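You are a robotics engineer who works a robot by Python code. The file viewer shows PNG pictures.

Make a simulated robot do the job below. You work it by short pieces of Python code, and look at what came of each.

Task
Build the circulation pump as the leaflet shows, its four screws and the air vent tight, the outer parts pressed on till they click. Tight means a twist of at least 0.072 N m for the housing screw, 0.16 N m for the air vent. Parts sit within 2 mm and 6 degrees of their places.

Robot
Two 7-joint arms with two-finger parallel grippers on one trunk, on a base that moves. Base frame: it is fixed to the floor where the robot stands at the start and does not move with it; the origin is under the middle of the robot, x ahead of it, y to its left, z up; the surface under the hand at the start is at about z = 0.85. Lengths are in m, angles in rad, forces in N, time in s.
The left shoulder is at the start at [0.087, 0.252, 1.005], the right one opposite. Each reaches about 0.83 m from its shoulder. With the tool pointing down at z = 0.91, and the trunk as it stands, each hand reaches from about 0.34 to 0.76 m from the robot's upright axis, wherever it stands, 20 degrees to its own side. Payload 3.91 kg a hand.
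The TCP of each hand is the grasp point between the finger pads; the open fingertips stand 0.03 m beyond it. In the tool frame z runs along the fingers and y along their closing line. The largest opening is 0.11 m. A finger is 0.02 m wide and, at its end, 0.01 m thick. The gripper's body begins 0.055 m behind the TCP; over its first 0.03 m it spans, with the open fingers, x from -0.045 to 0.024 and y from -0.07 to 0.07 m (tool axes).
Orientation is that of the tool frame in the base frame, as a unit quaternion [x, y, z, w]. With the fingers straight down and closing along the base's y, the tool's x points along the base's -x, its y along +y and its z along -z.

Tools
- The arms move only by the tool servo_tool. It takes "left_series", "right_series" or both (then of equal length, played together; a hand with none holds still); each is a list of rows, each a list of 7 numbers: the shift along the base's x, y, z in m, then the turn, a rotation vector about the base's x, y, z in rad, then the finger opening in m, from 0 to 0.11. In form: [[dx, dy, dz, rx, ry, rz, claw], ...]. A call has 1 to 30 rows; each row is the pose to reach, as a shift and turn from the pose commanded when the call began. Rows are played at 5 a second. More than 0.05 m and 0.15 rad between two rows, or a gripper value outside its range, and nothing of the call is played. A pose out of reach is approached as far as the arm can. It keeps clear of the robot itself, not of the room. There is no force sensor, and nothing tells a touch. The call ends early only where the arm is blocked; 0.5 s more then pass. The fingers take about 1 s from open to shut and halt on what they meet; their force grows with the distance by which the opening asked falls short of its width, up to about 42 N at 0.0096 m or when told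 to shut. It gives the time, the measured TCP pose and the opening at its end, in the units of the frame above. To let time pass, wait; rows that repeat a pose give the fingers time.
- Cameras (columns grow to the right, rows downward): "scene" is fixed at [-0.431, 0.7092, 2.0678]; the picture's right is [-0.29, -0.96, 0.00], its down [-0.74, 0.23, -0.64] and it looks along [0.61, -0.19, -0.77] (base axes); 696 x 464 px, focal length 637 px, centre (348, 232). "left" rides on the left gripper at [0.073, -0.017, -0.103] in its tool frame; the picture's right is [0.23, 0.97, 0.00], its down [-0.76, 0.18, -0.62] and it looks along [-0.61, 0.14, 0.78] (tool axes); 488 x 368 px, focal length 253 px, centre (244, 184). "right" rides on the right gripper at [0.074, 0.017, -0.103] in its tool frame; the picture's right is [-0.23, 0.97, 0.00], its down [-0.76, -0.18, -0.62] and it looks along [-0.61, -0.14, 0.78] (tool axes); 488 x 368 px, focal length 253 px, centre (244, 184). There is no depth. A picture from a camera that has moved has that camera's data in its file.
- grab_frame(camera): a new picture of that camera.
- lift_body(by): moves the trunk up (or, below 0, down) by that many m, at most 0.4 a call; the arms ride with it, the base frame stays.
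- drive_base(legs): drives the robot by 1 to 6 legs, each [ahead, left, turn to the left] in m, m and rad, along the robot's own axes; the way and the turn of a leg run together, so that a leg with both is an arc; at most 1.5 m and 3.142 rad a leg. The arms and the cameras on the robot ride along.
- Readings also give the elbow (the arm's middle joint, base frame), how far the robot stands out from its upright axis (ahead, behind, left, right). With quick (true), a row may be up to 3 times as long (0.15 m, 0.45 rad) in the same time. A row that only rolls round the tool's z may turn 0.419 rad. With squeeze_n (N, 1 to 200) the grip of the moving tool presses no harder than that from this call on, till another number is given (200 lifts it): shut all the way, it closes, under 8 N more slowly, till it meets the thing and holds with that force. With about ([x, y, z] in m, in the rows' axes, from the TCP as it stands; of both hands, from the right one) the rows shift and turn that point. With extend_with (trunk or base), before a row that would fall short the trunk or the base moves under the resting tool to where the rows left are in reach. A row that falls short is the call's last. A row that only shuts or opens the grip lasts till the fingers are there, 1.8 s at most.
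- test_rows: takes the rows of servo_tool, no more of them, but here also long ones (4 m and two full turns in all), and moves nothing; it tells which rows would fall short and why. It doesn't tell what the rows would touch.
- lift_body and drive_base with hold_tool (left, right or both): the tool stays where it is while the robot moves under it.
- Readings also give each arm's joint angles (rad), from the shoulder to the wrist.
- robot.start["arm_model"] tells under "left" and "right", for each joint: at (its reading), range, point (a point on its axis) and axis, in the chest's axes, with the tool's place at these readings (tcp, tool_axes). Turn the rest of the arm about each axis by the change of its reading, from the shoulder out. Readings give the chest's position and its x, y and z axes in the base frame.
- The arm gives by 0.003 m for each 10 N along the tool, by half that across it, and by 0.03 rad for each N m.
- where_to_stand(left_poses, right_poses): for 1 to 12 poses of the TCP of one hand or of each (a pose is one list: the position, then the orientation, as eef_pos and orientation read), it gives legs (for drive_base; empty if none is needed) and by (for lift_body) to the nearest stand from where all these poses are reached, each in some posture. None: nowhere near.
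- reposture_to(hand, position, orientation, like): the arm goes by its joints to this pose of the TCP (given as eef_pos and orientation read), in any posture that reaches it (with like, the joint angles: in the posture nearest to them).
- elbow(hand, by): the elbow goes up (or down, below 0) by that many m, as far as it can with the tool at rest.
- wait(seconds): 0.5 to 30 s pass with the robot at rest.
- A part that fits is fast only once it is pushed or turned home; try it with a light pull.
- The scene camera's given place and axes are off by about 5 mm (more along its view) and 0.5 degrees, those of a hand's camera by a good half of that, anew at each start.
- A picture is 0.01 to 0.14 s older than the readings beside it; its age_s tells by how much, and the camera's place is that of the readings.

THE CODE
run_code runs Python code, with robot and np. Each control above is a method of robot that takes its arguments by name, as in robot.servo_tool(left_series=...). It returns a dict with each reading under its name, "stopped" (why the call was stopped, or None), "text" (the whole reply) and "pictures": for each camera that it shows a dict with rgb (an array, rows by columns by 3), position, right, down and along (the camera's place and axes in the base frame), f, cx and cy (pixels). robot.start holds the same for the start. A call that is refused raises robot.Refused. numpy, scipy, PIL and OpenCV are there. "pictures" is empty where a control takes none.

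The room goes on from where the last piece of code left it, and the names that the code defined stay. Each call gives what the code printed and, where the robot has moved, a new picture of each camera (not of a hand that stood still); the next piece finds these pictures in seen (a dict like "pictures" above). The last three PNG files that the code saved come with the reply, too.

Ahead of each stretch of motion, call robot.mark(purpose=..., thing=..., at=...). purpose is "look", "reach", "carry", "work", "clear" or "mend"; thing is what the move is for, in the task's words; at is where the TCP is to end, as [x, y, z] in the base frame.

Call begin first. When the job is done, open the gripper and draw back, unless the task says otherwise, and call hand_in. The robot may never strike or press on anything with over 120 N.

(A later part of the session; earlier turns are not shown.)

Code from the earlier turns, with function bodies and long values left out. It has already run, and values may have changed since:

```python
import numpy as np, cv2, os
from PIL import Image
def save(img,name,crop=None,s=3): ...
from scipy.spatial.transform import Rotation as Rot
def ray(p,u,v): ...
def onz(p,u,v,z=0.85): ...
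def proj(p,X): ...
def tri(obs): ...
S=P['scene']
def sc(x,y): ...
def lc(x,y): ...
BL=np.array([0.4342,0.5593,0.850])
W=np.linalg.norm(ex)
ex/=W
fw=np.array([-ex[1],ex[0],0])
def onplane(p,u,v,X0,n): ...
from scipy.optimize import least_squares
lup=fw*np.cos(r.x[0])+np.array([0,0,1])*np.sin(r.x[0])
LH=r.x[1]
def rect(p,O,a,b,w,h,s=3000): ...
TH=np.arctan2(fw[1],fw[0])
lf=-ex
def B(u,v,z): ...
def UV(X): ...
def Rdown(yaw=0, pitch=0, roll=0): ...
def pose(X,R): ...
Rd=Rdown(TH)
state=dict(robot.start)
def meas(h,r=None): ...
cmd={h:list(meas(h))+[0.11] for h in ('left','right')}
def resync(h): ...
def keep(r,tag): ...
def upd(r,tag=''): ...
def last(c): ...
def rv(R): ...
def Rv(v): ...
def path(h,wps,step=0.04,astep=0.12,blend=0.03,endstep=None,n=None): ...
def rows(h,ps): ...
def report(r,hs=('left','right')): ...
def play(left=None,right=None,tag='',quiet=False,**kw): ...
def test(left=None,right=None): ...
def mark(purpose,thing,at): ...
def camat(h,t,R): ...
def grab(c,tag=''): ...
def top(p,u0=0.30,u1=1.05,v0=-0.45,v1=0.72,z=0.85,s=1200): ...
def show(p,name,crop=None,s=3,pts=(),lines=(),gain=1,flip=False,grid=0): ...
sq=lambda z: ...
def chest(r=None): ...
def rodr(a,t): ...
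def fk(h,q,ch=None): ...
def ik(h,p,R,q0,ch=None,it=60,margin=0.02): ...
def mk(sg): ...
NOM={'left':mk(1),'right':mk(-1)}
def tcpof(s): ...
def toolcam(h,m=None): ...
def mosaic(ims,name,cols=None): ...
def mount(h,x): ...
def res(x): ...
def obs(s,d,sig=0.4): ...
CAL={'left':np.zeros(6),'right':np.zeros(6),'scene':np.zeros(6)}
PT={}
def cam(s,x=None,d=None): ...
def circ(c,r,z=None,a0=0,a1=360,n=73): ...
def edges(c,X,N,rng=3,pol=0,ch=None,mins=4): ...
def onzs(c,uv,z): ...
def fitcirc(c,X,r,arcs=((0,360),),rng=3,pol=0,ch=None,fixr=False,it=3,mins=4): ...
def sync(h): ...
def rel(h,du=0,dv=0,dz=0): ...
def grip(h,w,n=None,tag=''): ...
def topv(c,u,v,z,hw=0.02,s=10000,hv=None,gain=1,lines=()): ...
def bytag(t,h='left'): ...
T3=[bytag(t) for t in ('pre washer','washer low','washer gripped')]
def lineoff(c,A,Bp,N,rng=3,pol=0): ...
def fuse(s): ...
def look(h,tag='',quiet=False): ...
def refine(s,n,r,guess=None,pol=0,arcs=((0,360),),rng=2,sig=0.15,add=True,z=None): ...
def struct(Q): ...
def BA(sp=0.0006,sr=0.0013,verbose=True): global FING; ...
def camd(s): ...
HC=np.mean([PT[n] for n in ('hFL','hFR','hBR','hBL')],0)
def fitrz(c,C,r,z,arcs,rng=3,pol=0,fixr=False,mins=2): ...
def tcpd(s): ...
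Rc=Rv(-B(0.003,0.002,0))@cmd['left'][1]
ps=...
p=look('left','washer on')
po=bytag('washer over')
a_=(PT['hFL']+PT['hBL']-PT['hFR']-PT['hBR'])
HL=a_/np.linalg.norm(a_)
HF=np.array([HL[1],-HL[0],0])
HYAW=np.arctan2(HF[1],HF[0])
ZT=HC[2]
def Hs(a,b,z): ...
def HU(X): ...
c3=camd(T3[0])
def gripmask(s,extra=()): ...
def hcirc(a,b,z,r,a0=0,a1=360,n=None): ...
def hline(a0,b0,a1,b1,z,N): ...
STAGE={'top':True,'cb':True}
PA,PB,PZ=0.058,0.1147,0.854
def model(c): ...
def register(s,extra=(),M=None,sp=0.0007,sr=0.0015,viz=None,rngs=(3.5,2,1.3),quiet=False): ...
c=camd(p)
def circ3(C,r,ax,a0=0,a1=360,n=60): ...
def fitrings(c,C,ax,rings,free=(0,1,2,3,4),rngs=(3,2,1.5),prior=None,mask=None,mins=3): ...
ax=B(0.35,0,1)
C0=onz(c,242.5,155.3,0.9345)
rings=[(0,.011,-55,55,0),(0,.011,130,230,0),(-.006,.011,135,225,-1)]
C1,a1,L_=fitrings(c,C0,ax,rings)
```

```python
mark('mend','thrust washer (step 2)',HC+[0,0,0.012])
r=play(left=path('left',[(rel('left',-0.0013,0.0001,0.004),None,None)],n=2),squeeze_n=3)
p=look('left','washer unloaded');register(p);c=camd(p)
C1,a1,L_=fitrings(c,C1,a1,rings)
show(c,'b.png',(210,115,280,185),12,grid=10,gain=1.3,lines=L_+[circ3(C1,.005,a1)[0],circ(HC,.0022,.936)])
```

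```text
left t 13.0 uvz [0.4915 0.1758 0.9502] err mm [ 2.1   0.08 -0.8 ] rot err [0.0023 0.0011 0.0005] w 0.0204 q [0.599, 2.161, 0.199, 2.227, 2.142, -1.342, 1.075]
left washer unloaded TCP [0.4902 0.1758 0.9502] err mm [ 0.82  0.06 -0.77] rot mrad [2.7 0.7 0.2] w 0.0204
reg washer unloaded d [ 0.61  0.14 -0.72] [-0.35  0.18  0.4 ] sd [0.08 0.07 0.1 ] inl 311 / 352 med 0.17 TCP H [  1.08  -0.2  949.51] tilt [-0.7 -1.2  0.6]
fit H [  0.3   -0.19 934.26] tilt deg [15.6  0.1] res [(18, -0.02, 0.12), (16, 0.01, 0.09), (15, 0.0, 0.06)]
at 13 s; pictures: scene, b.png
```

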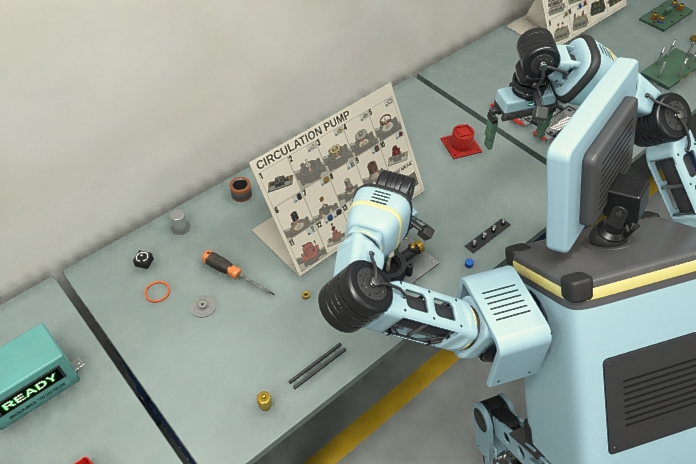

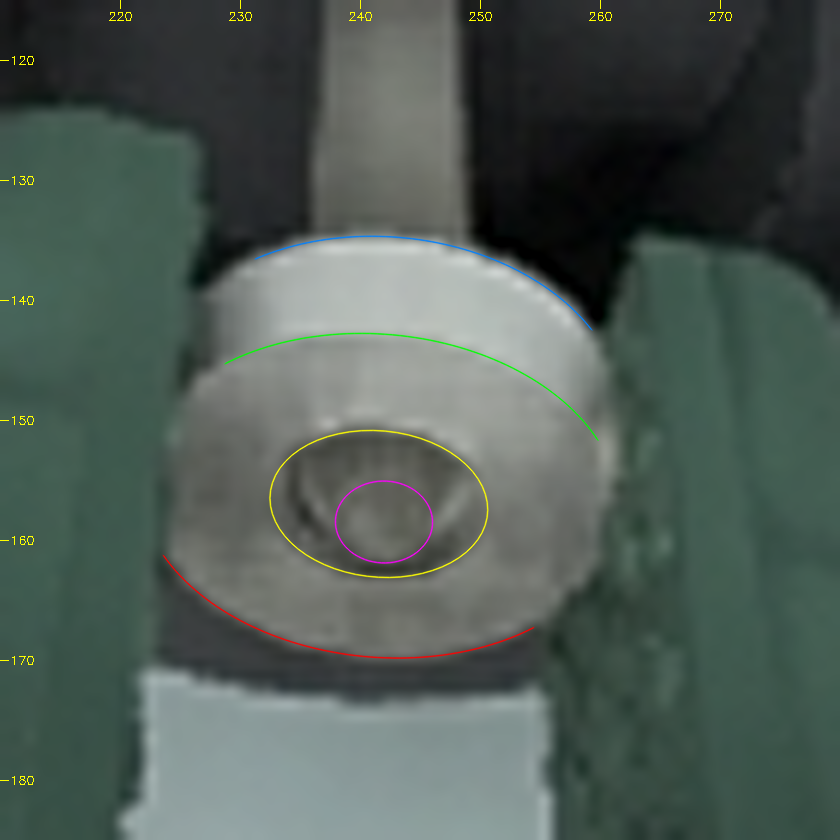

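```python
r=play(left=path('left',[(rel('left',-0.0008,0.0001,-0.012),None,None)],step=0.004,endstep=0.004),quiet=True)
p=look('left','washer down1');t,R=register(p);c=camd(p)
show(c,'b.png',(200,105,290,195),10,grid=10,gain=1.3,lines=[circ(HC,.0022,.936)])
```

```text
left washer down1 TCP [0.4902 0.1761 0.9373] err mm [ 1.59  0.31 -1.66] rot mrad [ 5.3  1.6 -0.1] w 0.0203
reg washer down1 d [ 0.07 -0.49 -0.02] [-0.26  0.53  0.69] sd [0.07 0.07 0.1 ] inl 274 / 342 med 0.17 TCP H [  0.51  -0.48 937.32] tilt [2.  0.1 0.6]
at 14 s; pictures: scene, left, b.png
```

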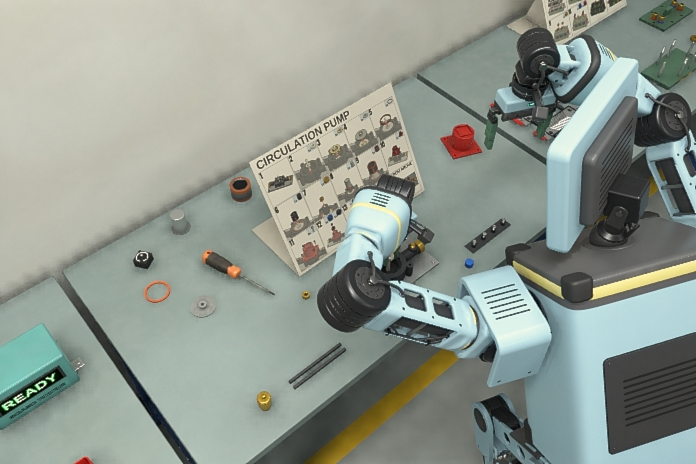

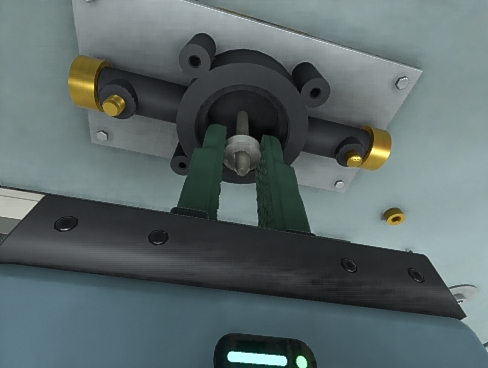

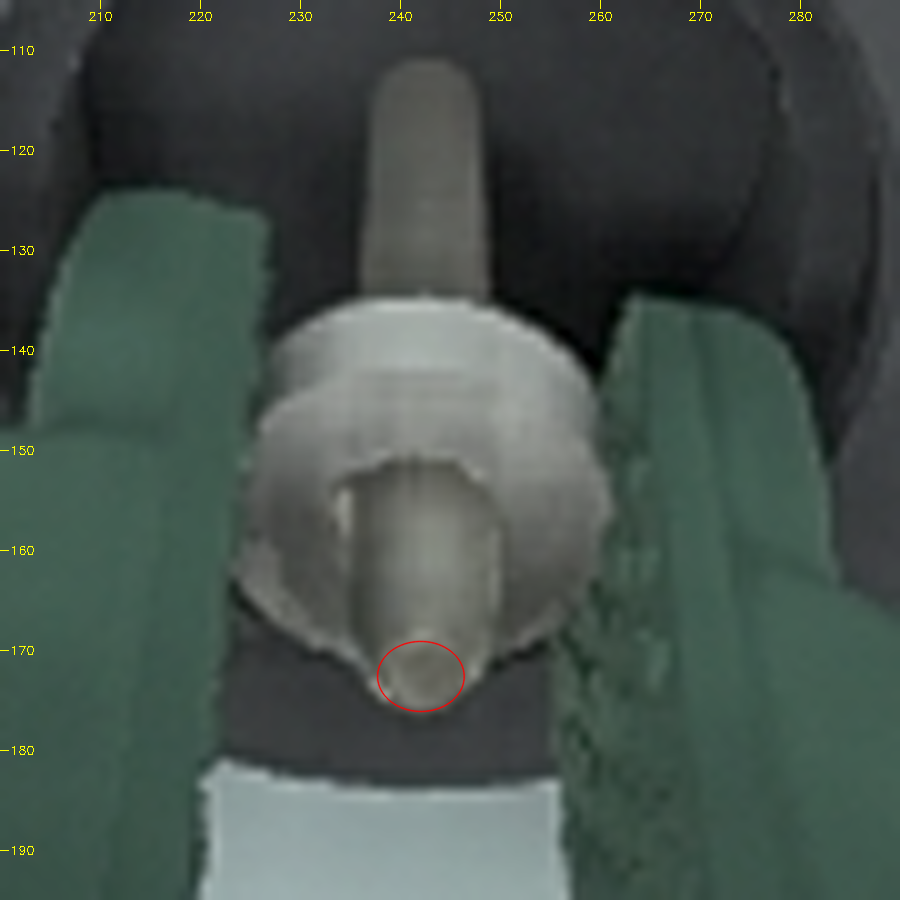

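```python
mark('carry','thrust washer (step 2)',HC+[0,0,0.012])
r=play(left=path('left',[(rel('left',-0.0003,0.0004,-0.033),None,None)],step=0.012,endstep=0.005),quiet=True)
p=look('left','washer down2');t,R=register(p)
mark('clear','thrust washer (step 2)',HC+[0,0,0.11])
grip('left',0.0245)
ps=path('left',[(rel('left',0,0,0.025),None,None),(rel('left',0,0,0.085),None,0.05)],step=0.025)
r=play(left=ps,quiet=True,squeeze_n=15)
p2=look('left','washer done');register(p2)
mosaic([show(camd(p),None,(190,90,300,200),6,gain=1.5),show(camd(p2),None,(185,45,295,155),6,gain=1.5)],'a.png')
```

```text
left washer down2 TCP [0.49   0.177  0.9061] err mm [1.74 0.84 0.06] rot mrad [1.4 1.8 0.2] w 0.0203
reg washer down2 d [ 0.05 -0.64 -0.72] [0.95 0.62 1.08] sd [0.04 0.04 0.09] inl 232 / 311 med 0.22 TCP H [  0.33   0.29 905.34] tilt [-0.6  0.5  1.3]
left t 16.3 uvz [0.4879 0.1776 0.9054] err mm [-0.37  1.39 -0.6 ] rot err [-0.      0.0026  0.0005] w 0.024 q [0.536, 2.126, 0.141, 2.288, 2.03, -1.244, 1.124]
left washer done TCP [0.4889 0.1777 0.9909] err mm [ 0.61  1.48 -0.1 ] rot mrad [-0.9 -2.   0.8] w 0.0527
reg washer done d [ 0.37 -1.15 -1.03] [-0.45  0.03 -0.29] sd [0.12 0.12 0.12] inl 324 / 357 med 0.13 TCP H [ -0.48   0.41 989.86] tilt [-4.3 -3.9  0.5]
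at 18 s; pictures: scene, left, a.png
```

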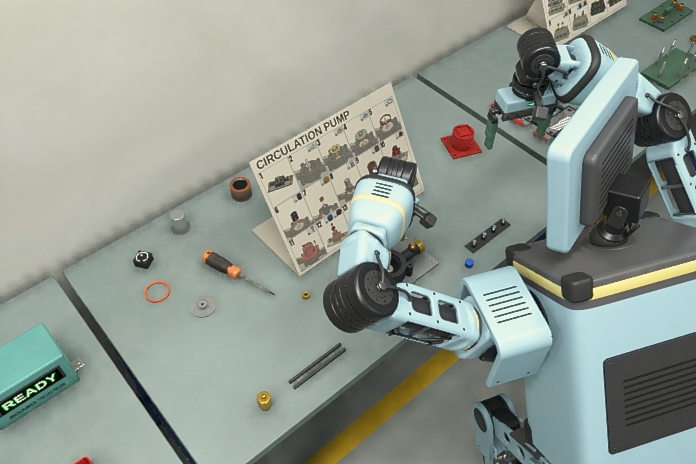

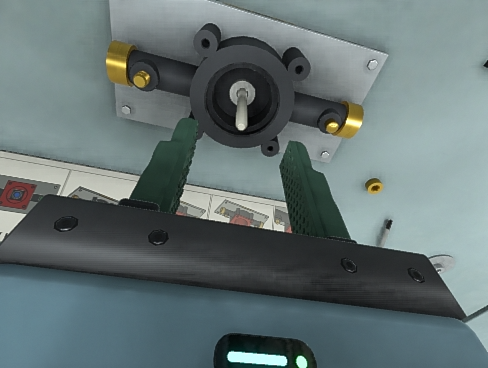

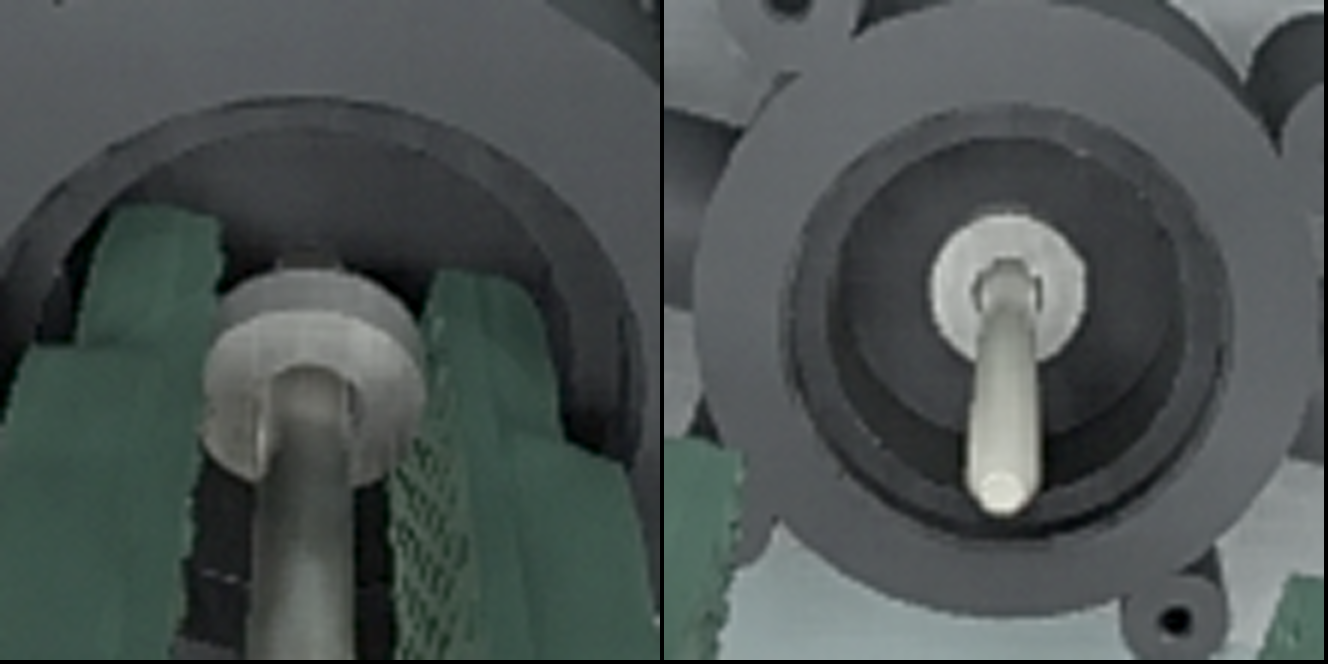

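```python
c=camd(p2)
fitrings(c,Hs(0,0,.872),np.array([0,0,1.]),[(0,.011,40,320,-1)],free=(0,1,2))
mark('reach','impeller (step 3)',B(0.9,0.1,0.89))
before={h:meas(h) for h in cmd}
r=robot.lift_body(by=0.24);upd(r);print(r['text'])
for h in cmd: print(h,UV(meas(h)[0]-before[h][0]),rv(meas(h)[1]@before[h][1].T))
```

```text
fit H [ -0.77  -0.21 874.37] tilt deg [0. 0.] res [(46, -0.01, 0.05)]
t: 21.3
left_eef_pos: [0.3749, 0.3612, 1.1926]
left_orientation: [-0.208, 0.978, 0.0, 0.0]
left_width: 0.0522
left_joint angles: [0.157, 2.3, 0.29, 2.016, 2.264, -1.346, 0.949]
left_elbow: [0.0994, 0.4957, 1.4349]
right_eef_pos: [0.406, 0.0731, 1.4079]
right_orientation: [-0.001, 1.0, 0.0, 0.029]
right_width: 0.1096
right_joint angles: [2.684, -0.199, -1.524, 0.742, -0.955, 2.011, -2.044]
right_elbow: [0.2561, -0.1579, 1.4447]
right hand out of reach, approached as far as the arm can: row 1 (row 1: the arm would meet the robot's body; short by 0.036 m and 0.0 rad)
trunk travel left (down, up): [-0.468, 0.046]
robot x, y, heading: [0.0027, 0.0009, 0.007]
stands out: [0.449, 0.28, 0.576, 0.317]
chest position: [0.0201, -0.0003, 1.2183]
chest axes: [[0.9528, -0.0001, -0.3035], [0.0001, 1.0, -0.0002], [0.3035, 0.0002, 0.9528]]
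the right hand was carried 0.019 m aside
left [ 0.0004 -0.0009  0.2021] [ 0.0031  0.0047 -0.    ]
right [-0.018   0.0065  0.226 ] [ 0.0001 -0.058  -0.    ]
at 21 s; pictures: scene, right, left
```

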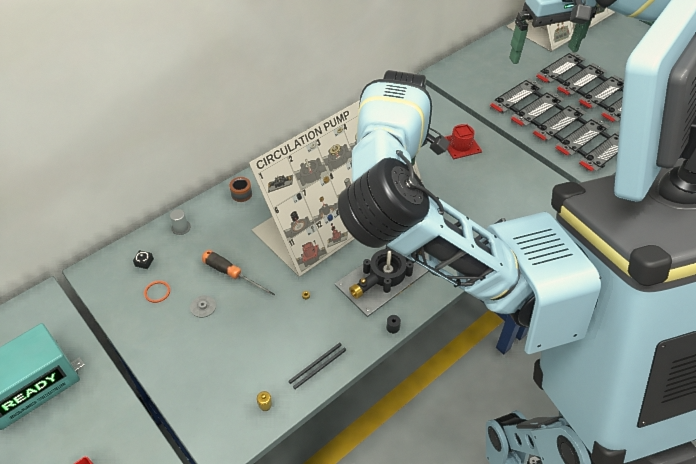

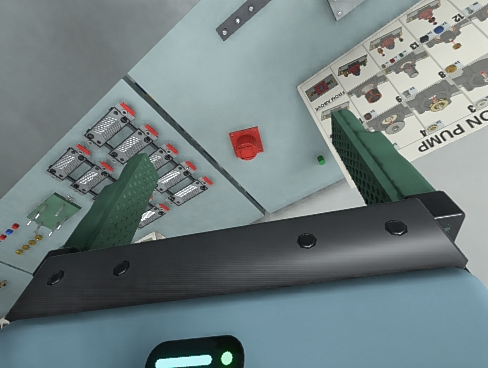

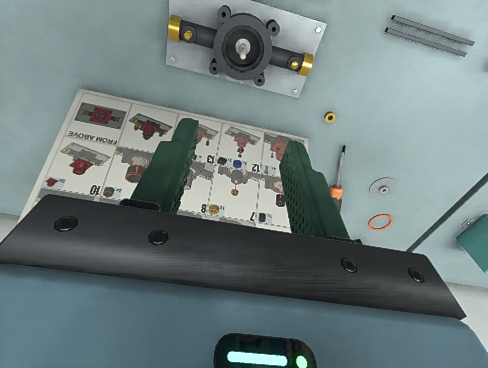

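```python
cmd['left'][0]=cmd['left'][0]+[0,0,0.2027];resync('right')
pl=look('left','raised');pr=look('right','raised');s_=grab('scene','raised')
print('green',UV(onz(cam(pr),321.5,160,0.86)))
show(s_,'a.png',(440,280,696,464),5,gain=1.4,grid=20)
show(pr,'b.png',(200,60,380,230),6,gain=1.2,grid=10)
for z in (0,):print(UV(onz(s_,502,352,0)))
for y in (0.0,0.08,0.15,0.28): print(y,onplane(s_,495,432,np.array([0,y,0]),np.array([0,1.,0])),onplane(S,487,418,np.array([0,y,0]),np.array([0,1.,0])))
for v in (0.2,0.05,-0.1):
    for h in ('left','right'):
        print(v,h,robot.where_to_stand(**{h+'_poses':[pose(B(0.92,v,0.89),Rd),pose(B(0.92,v,1.15),Rd)]})['text'].replace('\n',' '))
```

```text
left raised TCP [0.4898 0.1771 1.1931] err mm [ 1.53  0.9  -0.62] rot mrad [2.7 3.  1. ] w 0.0522
right raised TCP [ 0.401  -0.0987  1.4079] err mm [ 0.3  -0.48 -0.02] rot mrad [-1.   0.4 -1.3] w 0.1096
green [ 0.8706 -0.137   0.86  ]
[ 0.3844 -0.3484  0.    ]
0.0 [0.2199 0.     0.0213] [0.2766 0.     0.0079]
0.08 [0.1465 0.08   0.2521] [0.1968 0.08   0.2402]
0.15 [0.0823 0.15   0.4541] [0.1269 0.15   0.4435]
0.28 [-0.0371  0.28    0.8293] [-0.0028  0.28    0.8211]
0.2 left legs: [[0.225, 0.075, 0.0], [0.0, 0.0, -0.262]] by: 0.0
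0.2 right legs: [[0.15, 0.3, 0.0], [0.0, 0.0, 1.047]] by: 0.0
0.05 left legs: [[0.225, 0.15, 0.0], [0.0, 0.0, -0.262]] by: 0.0
0.05 right legs: [[0.15, 0.3, 0.0], [0.0, 0.0, 1.047]] by: 0.0
-0.1 left legs: [[0.225, 0.075, 0.0], [0.0, 0.0, -0.524]] by: 0.0
-0.1 right legs: [[0.225, 0.15, 0.0], [0.0, 0.0, 1.047]] by: 0.0
at 21 s; pictures: scene, a.png, b.png
```

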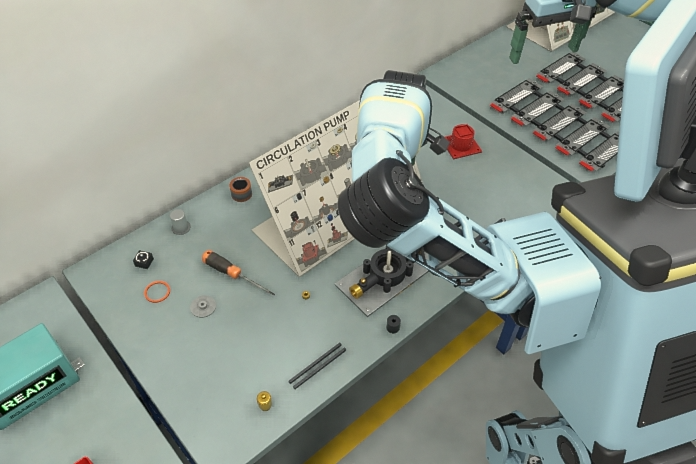

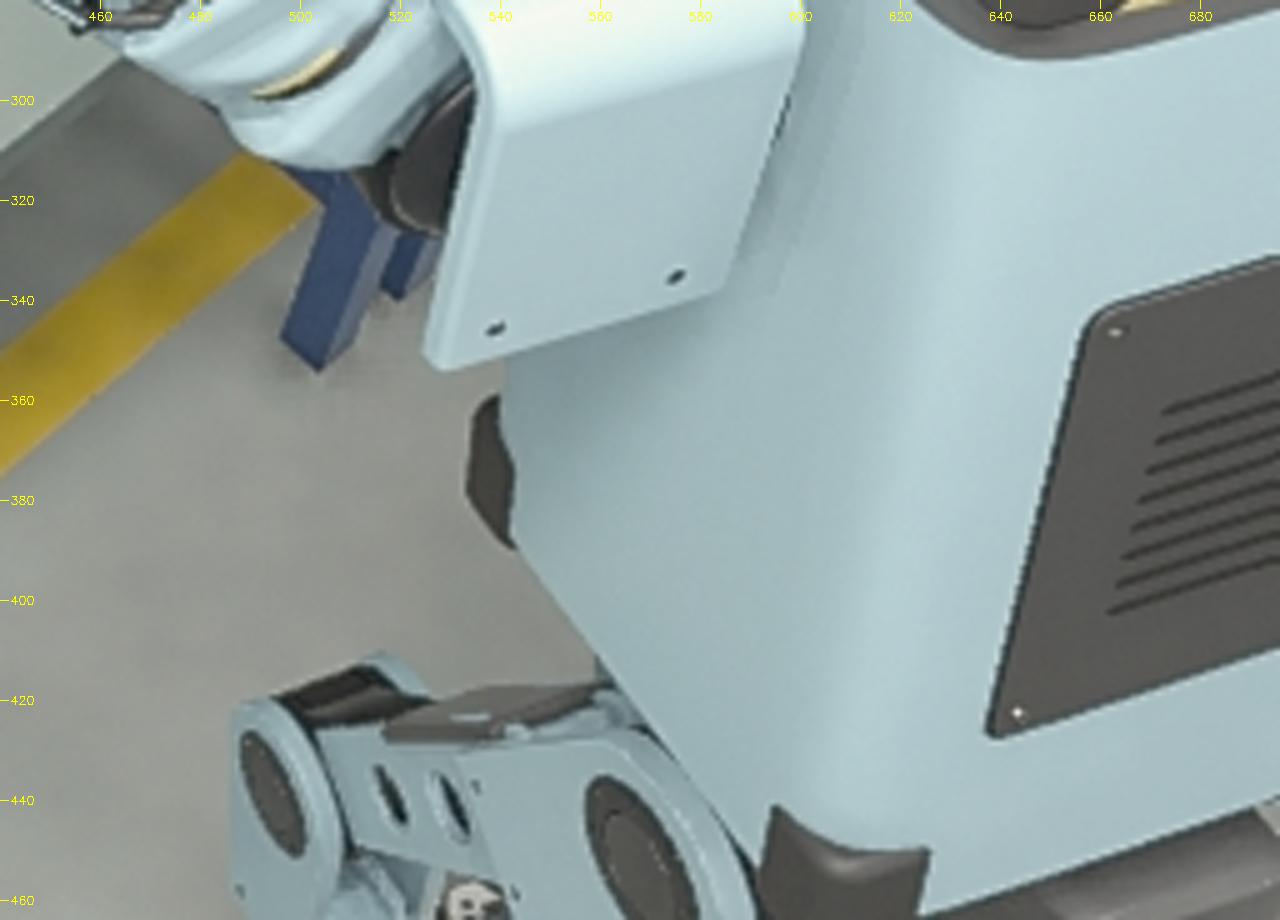

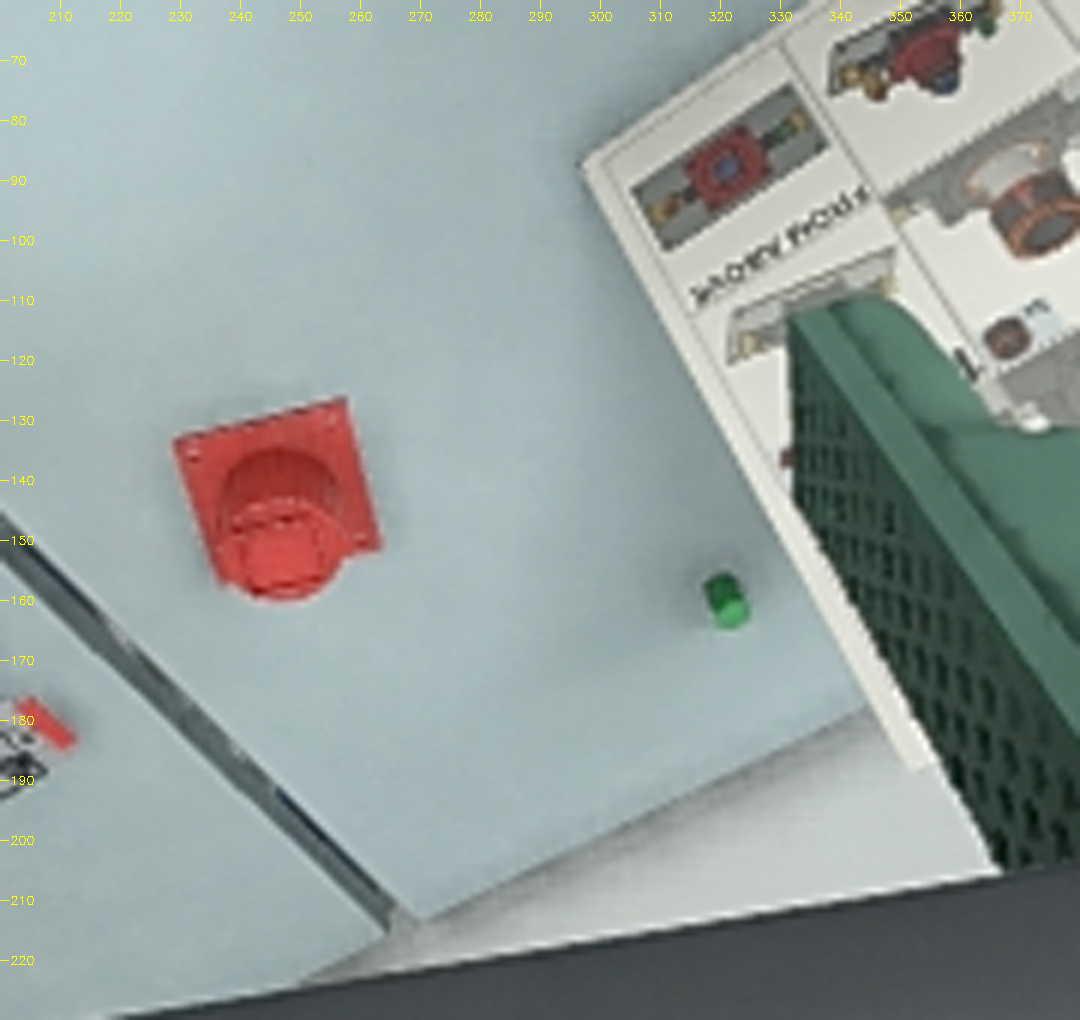

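```python
sA=bytag('leaflet','scene');sB=s_
chA=(np.array([0.0707,-0.0005,1.0152]),np.array([[0.8139,0,-0.581],[0,1,0],[0.581,0,0.8139]]).T);chB=chest()
def inframe(c,ch):
    t,R=ch;return dict(c,position=R.T@(c['position']-t),right=R.T@c['right'],down=R.T@c['down'],along=R.T@c['along'])
cA,cB=inframe(cam(sA),chA),inframe(cam(sB),chB)
mosaic([show(sA,None,(490,220,696,464),3.5,gain=1.3,grid=20),show(sB,None,(490,160,696,464),3.5,gain=1.3,grid=20)],'a.png')
for a,b in (((609.5,363.5),(663,346)),((614.5,448.7),(643.5,422.5)),((577,280),(647,254)),((516,249),(567,187))):
    print(tri([(cA,*a),(cB,*b)]))
for y in (0.13,0.15,0.17):
    print(y,[onplane(cB,*uv,np.array([0,y,0]),np.array([0,1.,0])) for uv in ((533,377),(540,389),(537,360),(595,455),(568,450))])
    print('   world',[onplane(cam(sB),*uv,np.array([0,y,0]),np.array([0,1.,0])) for uv in ((533,377),(540,389),(568,450),(494,438),(555,426))])
```

```text
(array([-0.1303,  0.1114, -0.0412]), [array([-0.43,  0.34]), array([ 0.62, -0.29])])
(array([-0.1282,  0.1101, -0.2185]), [array([-0.11,  0.08]), array([ 0.17, -0.05])])
(array([-0.0887,  0.1371,  0.1105]), [array([-0.62,  0.54]), array([ 0.92, -0.52])])
(array([0.1067, 0.1459, 0.1193]), [array([ 0.5 , -0.44]), array([-0.69,  0.49])])
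0.13 [array([ 0.1684,  0.13  , -0.3953]), array([ 0.1382,  0.13  , -0.4024]), array([ 0.1603,  0.13  , -0.336 ]), array([-0.0568,  0.13  , -0.3835]), array([ 0.0197,  0.13  , -0.4624])]
   world [array([0.0602, 0.13  , 0.7914]), array([0.0294, 0.13  , 0.7938]), array([-0.1017,  0.13  ,  0.7726]), array([0.087 , 0.13  , 0.3818]), array([-0.0477,  0.13  ,  0.7718])]
0.15 [array([ 0.1389,  0.15  , -0.3586]), array([ 0.1097,  0.15  , -0.3654]), array([ 0.1311,  0.15  , -0.3013]), array([-0.0786,  0.15  , -0.3472]), array([-0.0048,  0.15  , -0.4234])]
   world [array([0.0433, 0.15  , 0.8352]), array([0.0134, 0.15  , 0.8376]), array([-0.1131,  0.15  ,  0.8171]), array([0.0691, 0.15  , 0.4397]), array([-0.061 ,  0.15  ,  0.8164])]
0.17 [array([ 0.1094,  0.17  , -0.3219]), array([ 0.0812,  0.17  , -0.3285]), array([ 0.1019,  0.17  , -0.2667]), array([-0.1003,  0.17  , -0.3109]), array([-0.0292,  0.17  , -0.3844])]
   world [array([0.0263, 0.17  , 0.8791]), array([-0.0025,  0.17  ,  0.8814]), array([-0.1246,  0.17  ,  0.8616]), array([0.0512, 0.17  , 0.4976]), array([-0.0743,  0.17  ,  0.8609])]
at 21 s; pictures: a.png
```

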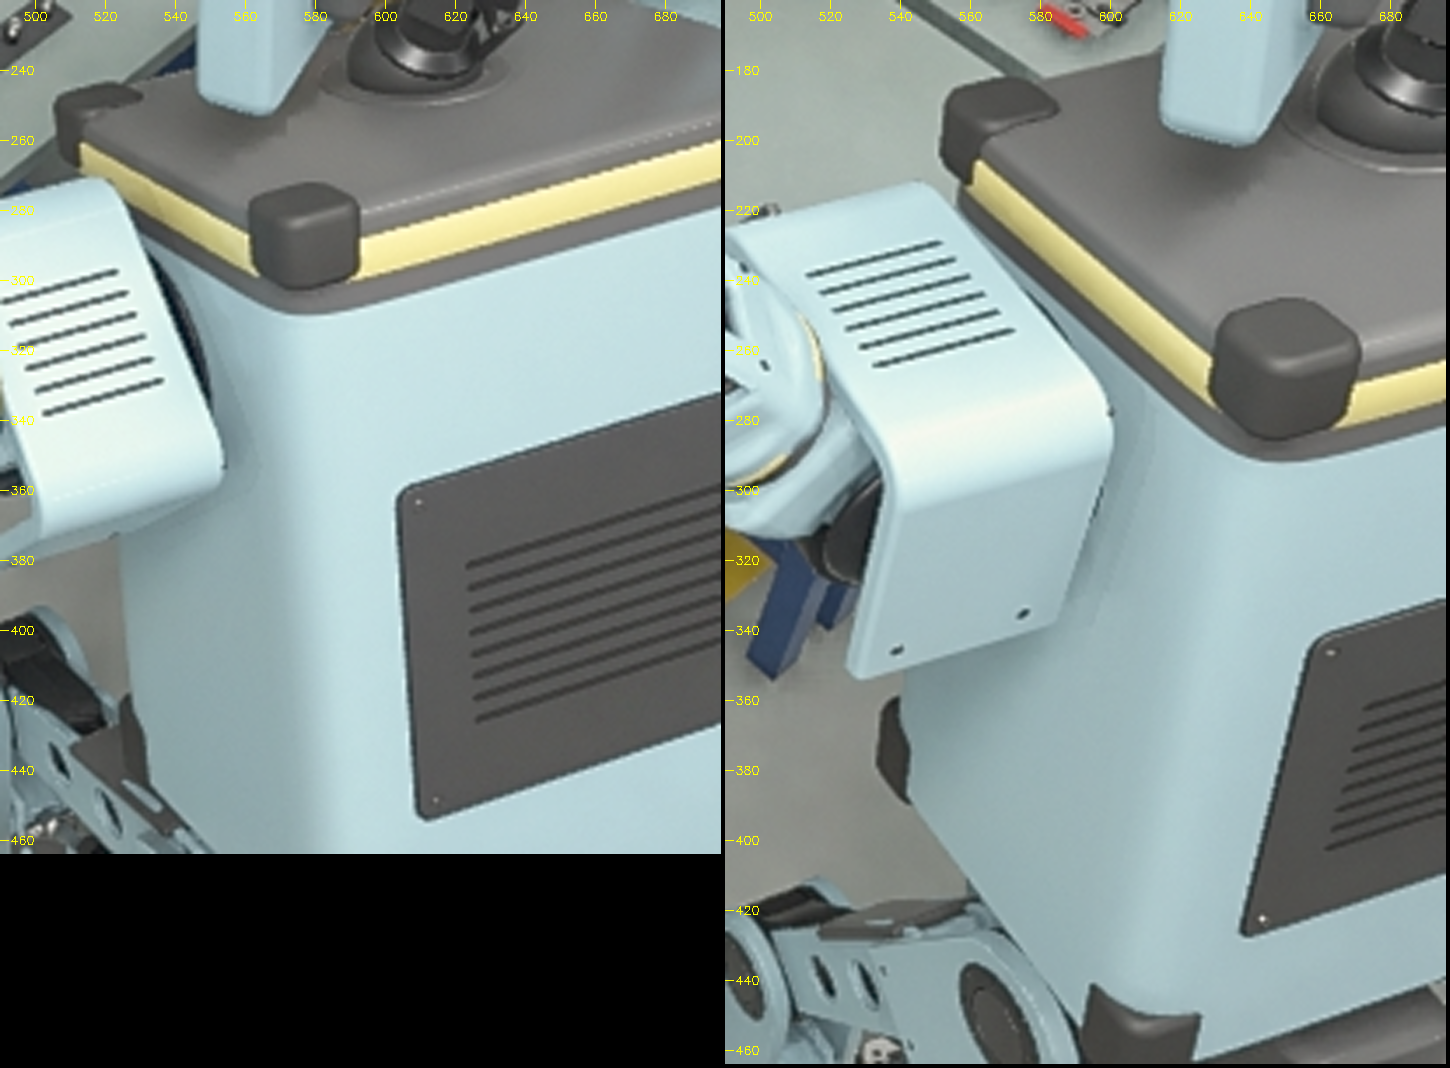

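```python
c3=camd(T3[0]);print('front edge',[UV(onz(c3,*uv,0.8505)) for uv in ((310,3.5),(486,59))])
print('back edge',[UV(onz(cam(sB),*uv,0.8505)) for uv in ((63,272),(250,162),(418,74))])
CH0=(np.array([0.0201-0.0027,-0.0012,1.2183]),Rot.from_euler('y',np.arcsin(0.3035)).as_matrix())
def chest_at(u0,v0,psi,ch0=None):
    ch0=ch0 or CH0;Rz=Rot.from_euler('z',TH+psi).as_matrix();return B(u0,v0,0)+Rz@ch0[0],Rz@ch0[1]
LN=np.cross(ex,lup)
def leafdist(X):
    d=np.atleast_2d(X)-BL;a=d@ex;b=d@lup;n=d@LN
    return np.sqrt((a-np.clip(a,0,W))**2+(b-np.clip(b,0,LH))**2+n**2)
def spheres(h,q,ch=None):
    t,R,J,A=fk(h,q,ch);sh,el,wr=J[1],J[3],J[5];S_=[]
    for f in (0.4,0.7): S_.append((sh+(el-sh)*f,0.05))
    S_.append((el,0.062));d=-A[4]*np.sign(A[4]@(wr-el))
    for l,r in ((0,0.05),(0.05,0.055),(0.09,0.06),(0.13,0.055),(0.17,0.045),(0.22,0.045),(0.27,0.05)): S_.append((wr+d*l,r))
    o=NOM[h][0]
    for X,r in ((o,0.028),([0.04,0,-0.115],0.028),([-.01,.04,-.075],.035),([-.01,-.04,-.075],.035),([-.01,0,-.075],.035),([-.01,.03,-.12],.035),([-.01,-.03,-.12],.035),([0,0,0.01],0.025)): S_.append((t+R@np.array(X),r))
    return np.array([s[0] for s in S_]),np.array([s[1] for s in S_])
def clear(h,q,ch=None):
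    X,r=spheres(h,q,ch);d=leafdist(X)-r
    return d.min(),int(d.argmin()),(1.0+0.011*(X@lf)-X@fw-r).min()
def best(h,p,R,ch,seeds):
    out=[]
    for q0 in seeds:
        q,e=ik(h,p,R,q0,ch,it=40)
        if e<1e-3: out.append((clear(h,q,ch),q))
    return max(out,key=lambda o:min(o[0][0],0.05)) if out else None
seedsL=[state['left_joint angles'],[0.3,2.4,0.3,1.0,2.4,-1.7,0.5],[1.2,2.5,-0.6,1.0,2.4,-1.8,0.5],[2.6,0.3,-2.4,1.0,0,-1.7,0],[2.0,1.5,-1.5,1.0,2.0,-1.7,0]]
ch=chest_at(0.177,-0.05,np.radians(-45));print(UV(ch[0]+ch[1]@[0.02,.252,0]))
for u in (0.86,0.90,0.95):
    for v in (-0.05,0.08,0.2):
        for pitch in (0,):
            b=best('left',B(u,v,0.885),Rdown(TH+np.radians(60),0),ch,seedsL)
            print(u,v,None if b is None else (np.round(b[0],3),np.round(b[1],2),UV(fk('left',b[1],ch)[2][3])))
```

```text
front edge [array([0.3431, 0.4242, 0.8505]), array([0.3448, 0.5595, 0.8505])]
back edge [array([0.996 , 0.7481, 0.8505]), array([1.0094, 0.2   , 0.8505]), array([ 0.986 , -0.4248,  0.8505])]
[0.3801 0.1016 1.2122]
0.86 -0.05 (array([-0.001,  5.   ,  0.065]), array([-0.8 ,  2.36,  0.22,  1.44,  2.28, -0.71,  1.92]), array([0.7039, 0.1011, 1.2944]))
0.86 0.08 (array([-0.009,  5.   ,  0.066]), array([-0.55,  2.  ,  0.08,  1.55,  1.99, -0.79,  1.85]), array([0.6826, 0.225 , 1.282 ]))
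0.86 0.2 (array([-0.029,  5.   ,  0.067]), array([ 0.27,  1.73, -0.61,  1.5 ,  1.82, -0.95,  1.64]), array([0.6327, 0.3174, 1.2478]))
0.9 -0.05 (array([0.022, 5.   , 0.025]), array([-0.9 ,  2.37,  0.3 ,  1.22,  2.36, -0.81,  1.78]), array([0.7089, 0.0928, 1.271 ]))
0.9 0.08 (array([0.017, 5.   , 0.026]), array([-0.72,  2.04,  0.22,  1.35,  2.13, -0.84,  1.69]), array([0.6933, 0.2037, 1.2681]))
0.9 0.2 (array([-0.025,  6.   ,  0.027]), array([ 1.67,  1.55, -1.8 ,  1.3 ,  1.69, -1.15,  1.56]), array([0.6396, 0.3115, 1.1978]))
0.95 -0.05 (array([ 0.038,  6.   , -0.025]), array([-1.08,  2.41,  0.41,  0.87,  2.49, -0.96,  1.58]), array([0.7122, 0.0704, 1.231 ]))
0.95 0.08 (array([ 0.037,  6.   , -0.024]), array([-0.95,  2.12,  0.37,  1.03,  2.32, -0.93,  1.48]), array([0.706 , 0.1685, 1.2424]))
0.95 0.2 (array([ 0.025,  6.   , -0.023]), array([-0.88,  1.9 ,  0.35,  0.97,  2.26, -0.98,  1.27]), array([0.6853, 0.2364, 1.2297]))
at 21 s; pictures: none, as the robot has not moved
```

```python
def basepose():
    x,y,h=state['robot x, y, heading'];return np.array([x,y,0.]),h
def legto(u0,v0,psi):
    X,h=basepose();th=(TH+psi-h+np.pi)%(2*np.pi)-np.pi;D=Rot.from_euler('z',-h-th/2).apply(B(u0,v0,0)-X)
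    k=1 if abs(th)<1e-4 else (th/2)/np.sin(th/2);return [float(D[0]*k),float(D[1]*k),float(th)]
def drive(stands,hold=None):
    X0,h0=basepose();keep_=list(state['robot x, y, heading']);legs=[]
    for u0,v0,psi in stands:
        legs.append(legto(u0,v0,psi));X=B(u0,v0,0);state['robot x, y, heading']=[X[0],X[1],TH+psi]
    state['robot x, y, heading']=keep_
    print('legs',np.round(legs,3))
    r=robot.drive_base(legs=legs,**({'hold_tool':hold} if hold else {}));upd(r)
    X1,h1=basepose();Rz=Rot.from_euler('z',h1-h0).as_matrix()
    print('stopped',r['stopped'],'stand',UV(X1),np.degrees(h1-TH),'t',state['t'])
    for h in cmd:
        if hold in (h,'both'): continue
        cmd[h][0]=X1+Rz@(cmd[h][0]-X0);cmd[h][1]=Rz@cmd[h][1]
        print(h,UV(meas(h)[0]),'err',np.round(UV(meas(h)[0]-cmd[h][0])*1e3,1),np.round(rv(meas(h)[1]@cmd[h][1].T)*1e3,1))
    return r
mark('reach','impeller (step 3)',B(0.9,0.1,0.89))
r=drive([(0.175,-0.045,np.radians(-45))]);print(r['text'])
ps=path('left',[(B(0.83,0.08,1.18),Rdown(TH+np.radians(0)),0.07)]);test(left=ps)
```

```text
legs [[ 0.168  0.06  -0.374]]
stopped None stand [ 0.1702 -0.0435  0.    ] -44.84178786806383 t 24.1
left [ 0.6898 -0.056   1.1953] err [ 3.2 -1.   1.6] [0.9 2.1 4.3]
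right [ 0.508  -0.2806  1.4096] err [ 2.6 -1.5  1.7] [-1.5 -0.7  2.8]
t: 24.1
left_eef_pos: [0.653, 0.2292, 1.1953]
left_orientation: [-0.026, 1.0, -0.001, 0.0]
left_width: 0.0514
left_joint angles: [0.157, 2.3, 0.291, 2.014, 2.265, -1.347, 0.949]
left_elbow: [0.4431, 0.452, 1.4363]
right_eef_pos: [0.5782, -0.0499, 1.4096]
right_orientation: [0.182, 0.983, -0.006, 0.029]
right_width: 0.1096
right_joint angles: [2.686, -0.201, -1.522, 0.738, -0.955, 2.012, -2.042]
right_elbow: [0.3576, -0.2124, 1.446]
trunk travel left (down, up): [-0.468, 0.047]
robot x, y, heading: [0.1732, 0.0294, -0.364]
stands out: [0.447, 0.28, 0.575, 0.317]
chest position: [0.1917, 0.0208, 1.2185]
chest axes: [[0.8897, -0.342, -0.3025], [0.3588, 0.9334, 0.0], [0.2823, -0.1085, 0.9532]]
every row is in reach
at 24 s; pictures: scene, right, left
```

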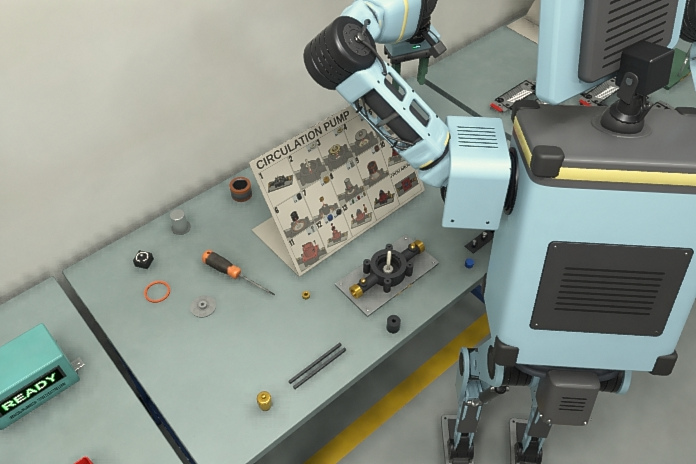

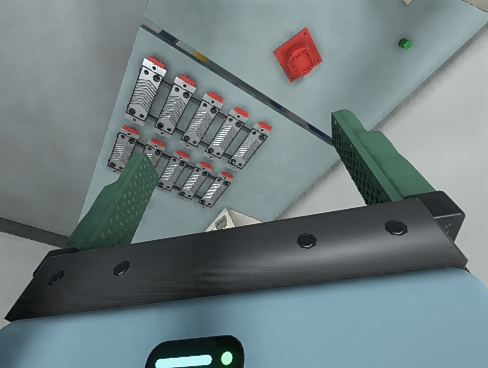

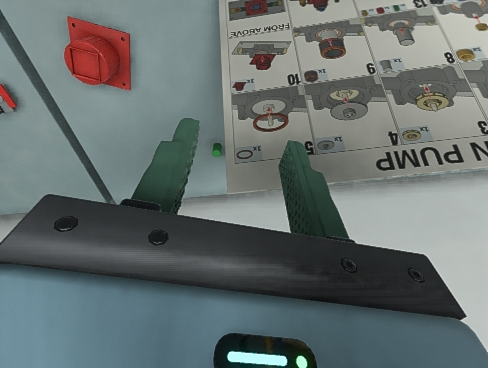

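```python
r=play(left=ps,squeeze_n=200)
p=look('left','behind');c=cam(p);print(state['left_elbow'])
Image.fromarray(topv(c,0.92,0.08,0.85,0.13,2400,hv=0.3)).save('a.png')
```

```text
left t 26.0 uvz [0.8333 0.0788 1.1807] err mm [ 3.28 -1.24  0.7 ] rot err [-0.0028  0.0035  0.0005] w 0.0703 q [0.279, 2.105, -0.031, 1.616, 2.107, -1.492, 0.81]
left behind TCP [0.8327 0.0787 1.1809] err mm [ 2.73 -1.3   0.87] rot mrad [-1.   3.9  0.8] w 0.0703
[0.434, 0.5034, 1.3779]
at 26 s; pictures: scene, left, a.png
```

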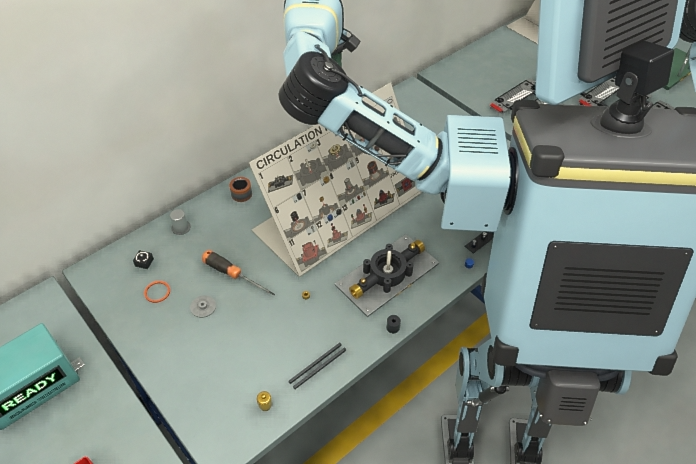

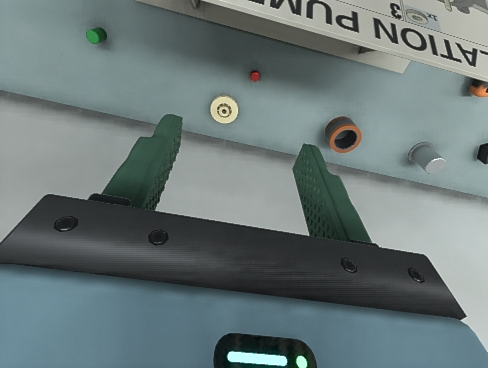

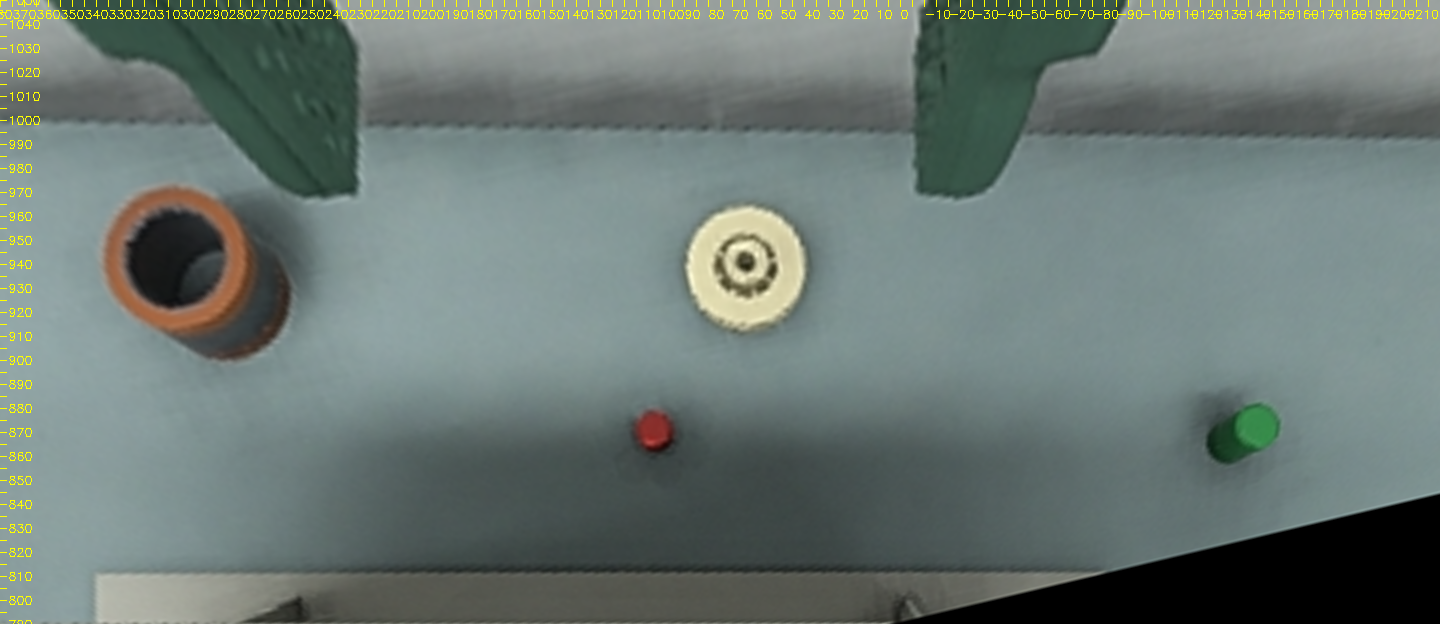

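```python
pb=p
mosaic([show(c,None,(204,90,244,130),16,grid=5),show(bytag('leaflet'),None,(185,165,255,235),9,grid=10)[::-1,::-1]],'a.png')
def sim(h,ps,ch=None,q0=None,every=2):
    q=np.array(q0 if q0 is not None else state[h+'_joint angles'])
    for i,(X,R,w) in enumerate(ps):
        q,e=ik(h,X,R,q,ch)
        if i%every==0 or i==len(ps)-1: print(UV(X),'e',round(e,4),'clear',np.round(clear(h,q,ch),3),'elbow',UV(fk(h,q,ch)[2][3]),np.round(q,2))
    return q
cmd['left'][0]=cmd['left'][0]+B(0.002,-0.001,0.0005)
IMP=onz(c,224.2,110.3,0.863);print(UV(IMP))
ps=path('left',[(B(0.915,0.069,1.16),Rd,None),(B(0.935,0.069,1.05),None,None),(B(0.935,0.069,0.89),None,None)])
sim('left',ps);test(left=ps)
```

```text
[0.9335 0.069  0.863 ]
[0.8489 0.077  1.1763] e 0.0 clear [ 0.069 17.     0.102] elbow [0.6114 0.2738 1.3786] [ 0.2   2.11  0.01  1.55  2.11 -1.48  0.78]
[0.9119 0.0696 1.1511] e 0.0 clear [ 0.116 17.     0.039] elbow [0.6468 0.2258 1.3658] [-0.14  2.14  0.17  1.26  2.17 -1.44  0.61]
[0.9298 0.069  1.0784] e 0.0 clear [ 0.082 10.     0.021] elbow [0.6659 0.2137 1.3372] [-0.33  2.11  0.2   1.23  2.17 -1.29  0.58]
[0.935  0.069  1.0012] e 0.0 clear [ 0.059 10.     0.016] elbow [0.6813 0.2019 1.3063] [-0.53  2.1   0.24  1.21  2.18 -1.13  0.57]
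[0.935 0.069 0.925] e 0.0 clear [0.049 6.    0.016] elbow [0.6949 0.1842 1.2711] [-0.77  2.11  0.31  1.16  2.23 -0.98  0.54]
[0.935 0.069 0.89 ] e 0.0 clear [0.032 6.    0.016] elbow [0.7003 0.1734 1.2513] [-0.9   2.12  0.35  1.11  2.27 -0.92  0.51]
every row is in reach
at 26 s; pictures: scene, a.png
```

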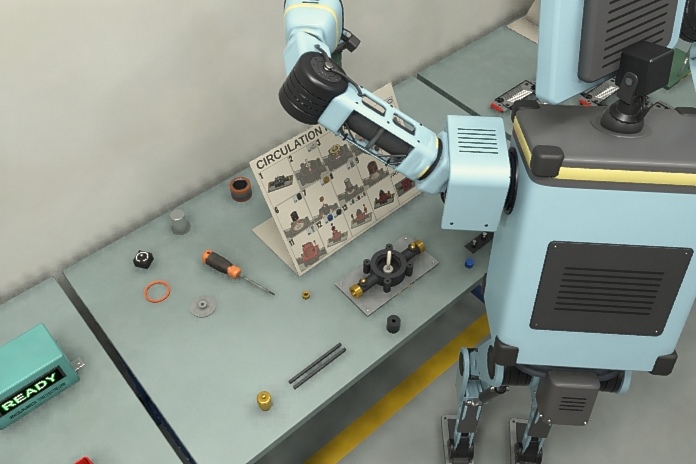

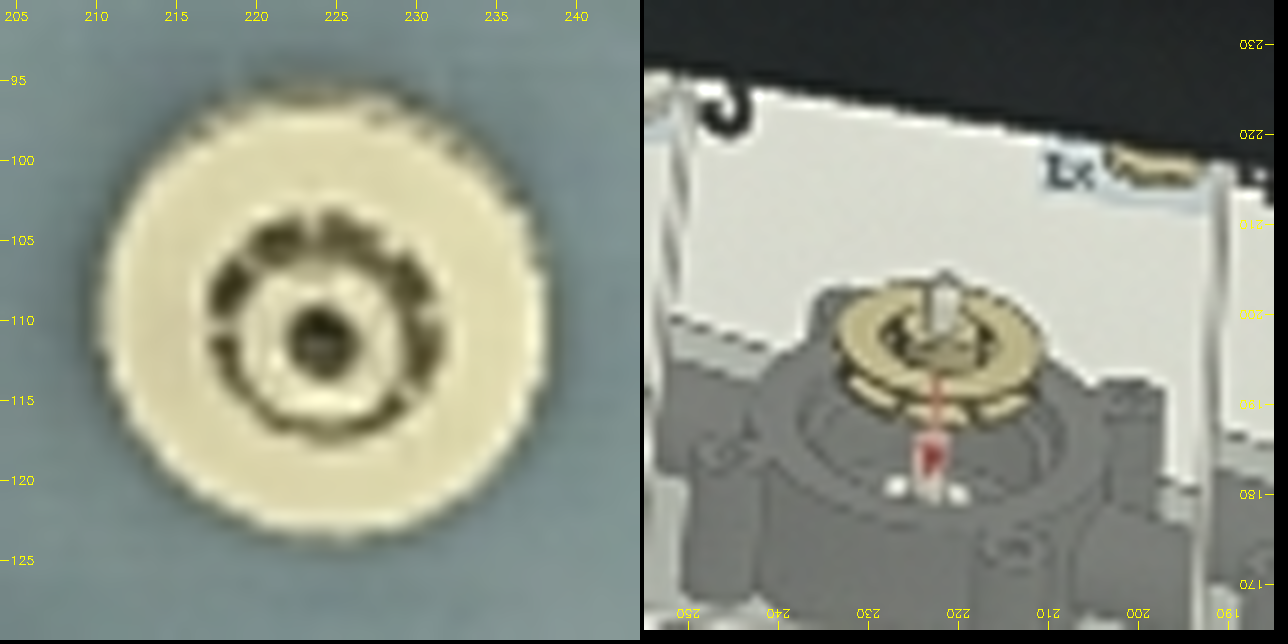

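```python
mark('reach','impeller (step 3)',B(0.9335,0.069,0.89))
r=play(left=path('left',[(B(0.912,0.069,1.16),Rd,None),(B(0.931,0.069,1.05),None,0.06),(B(0.932,0.069,0.945),None,None)]))
p=look('left','imp pre');c=cam(p);print(UV(state['left_elbow']),clear('left',state['left_joint angles']),state['chest position'])
uv=proj(c,IMP);show(c,'a.png',(uv[0]-50,uv[1]-45,uv[0]+50,uv[1]+45),11,grid=10)
```

```text
left t 28.4 uvz [0.9323 0.0688 0.9461] err mm [ 0.26 -0.24  1.1 ] rot err [-0.0043  0.0011  0.0005] w 0.06 q [-0.702, 2.094, 0.29, 1.187, 2.206, -1.014, 0.559]
left imp pre TCP [0.9325 0.0681 0.9456] err mm [ 0.53 -0.85  0.56] rot mrad [-3.2  2.3  0.6] w 0.06
[0.6877 0.1952 1.2772] (np.float64(0.05939525541908719), 5, np.float64(0.01815319437607814)) [0.1912, 0.021, 1.2202]
at 28 s; pictures: scene, left, a.png
```

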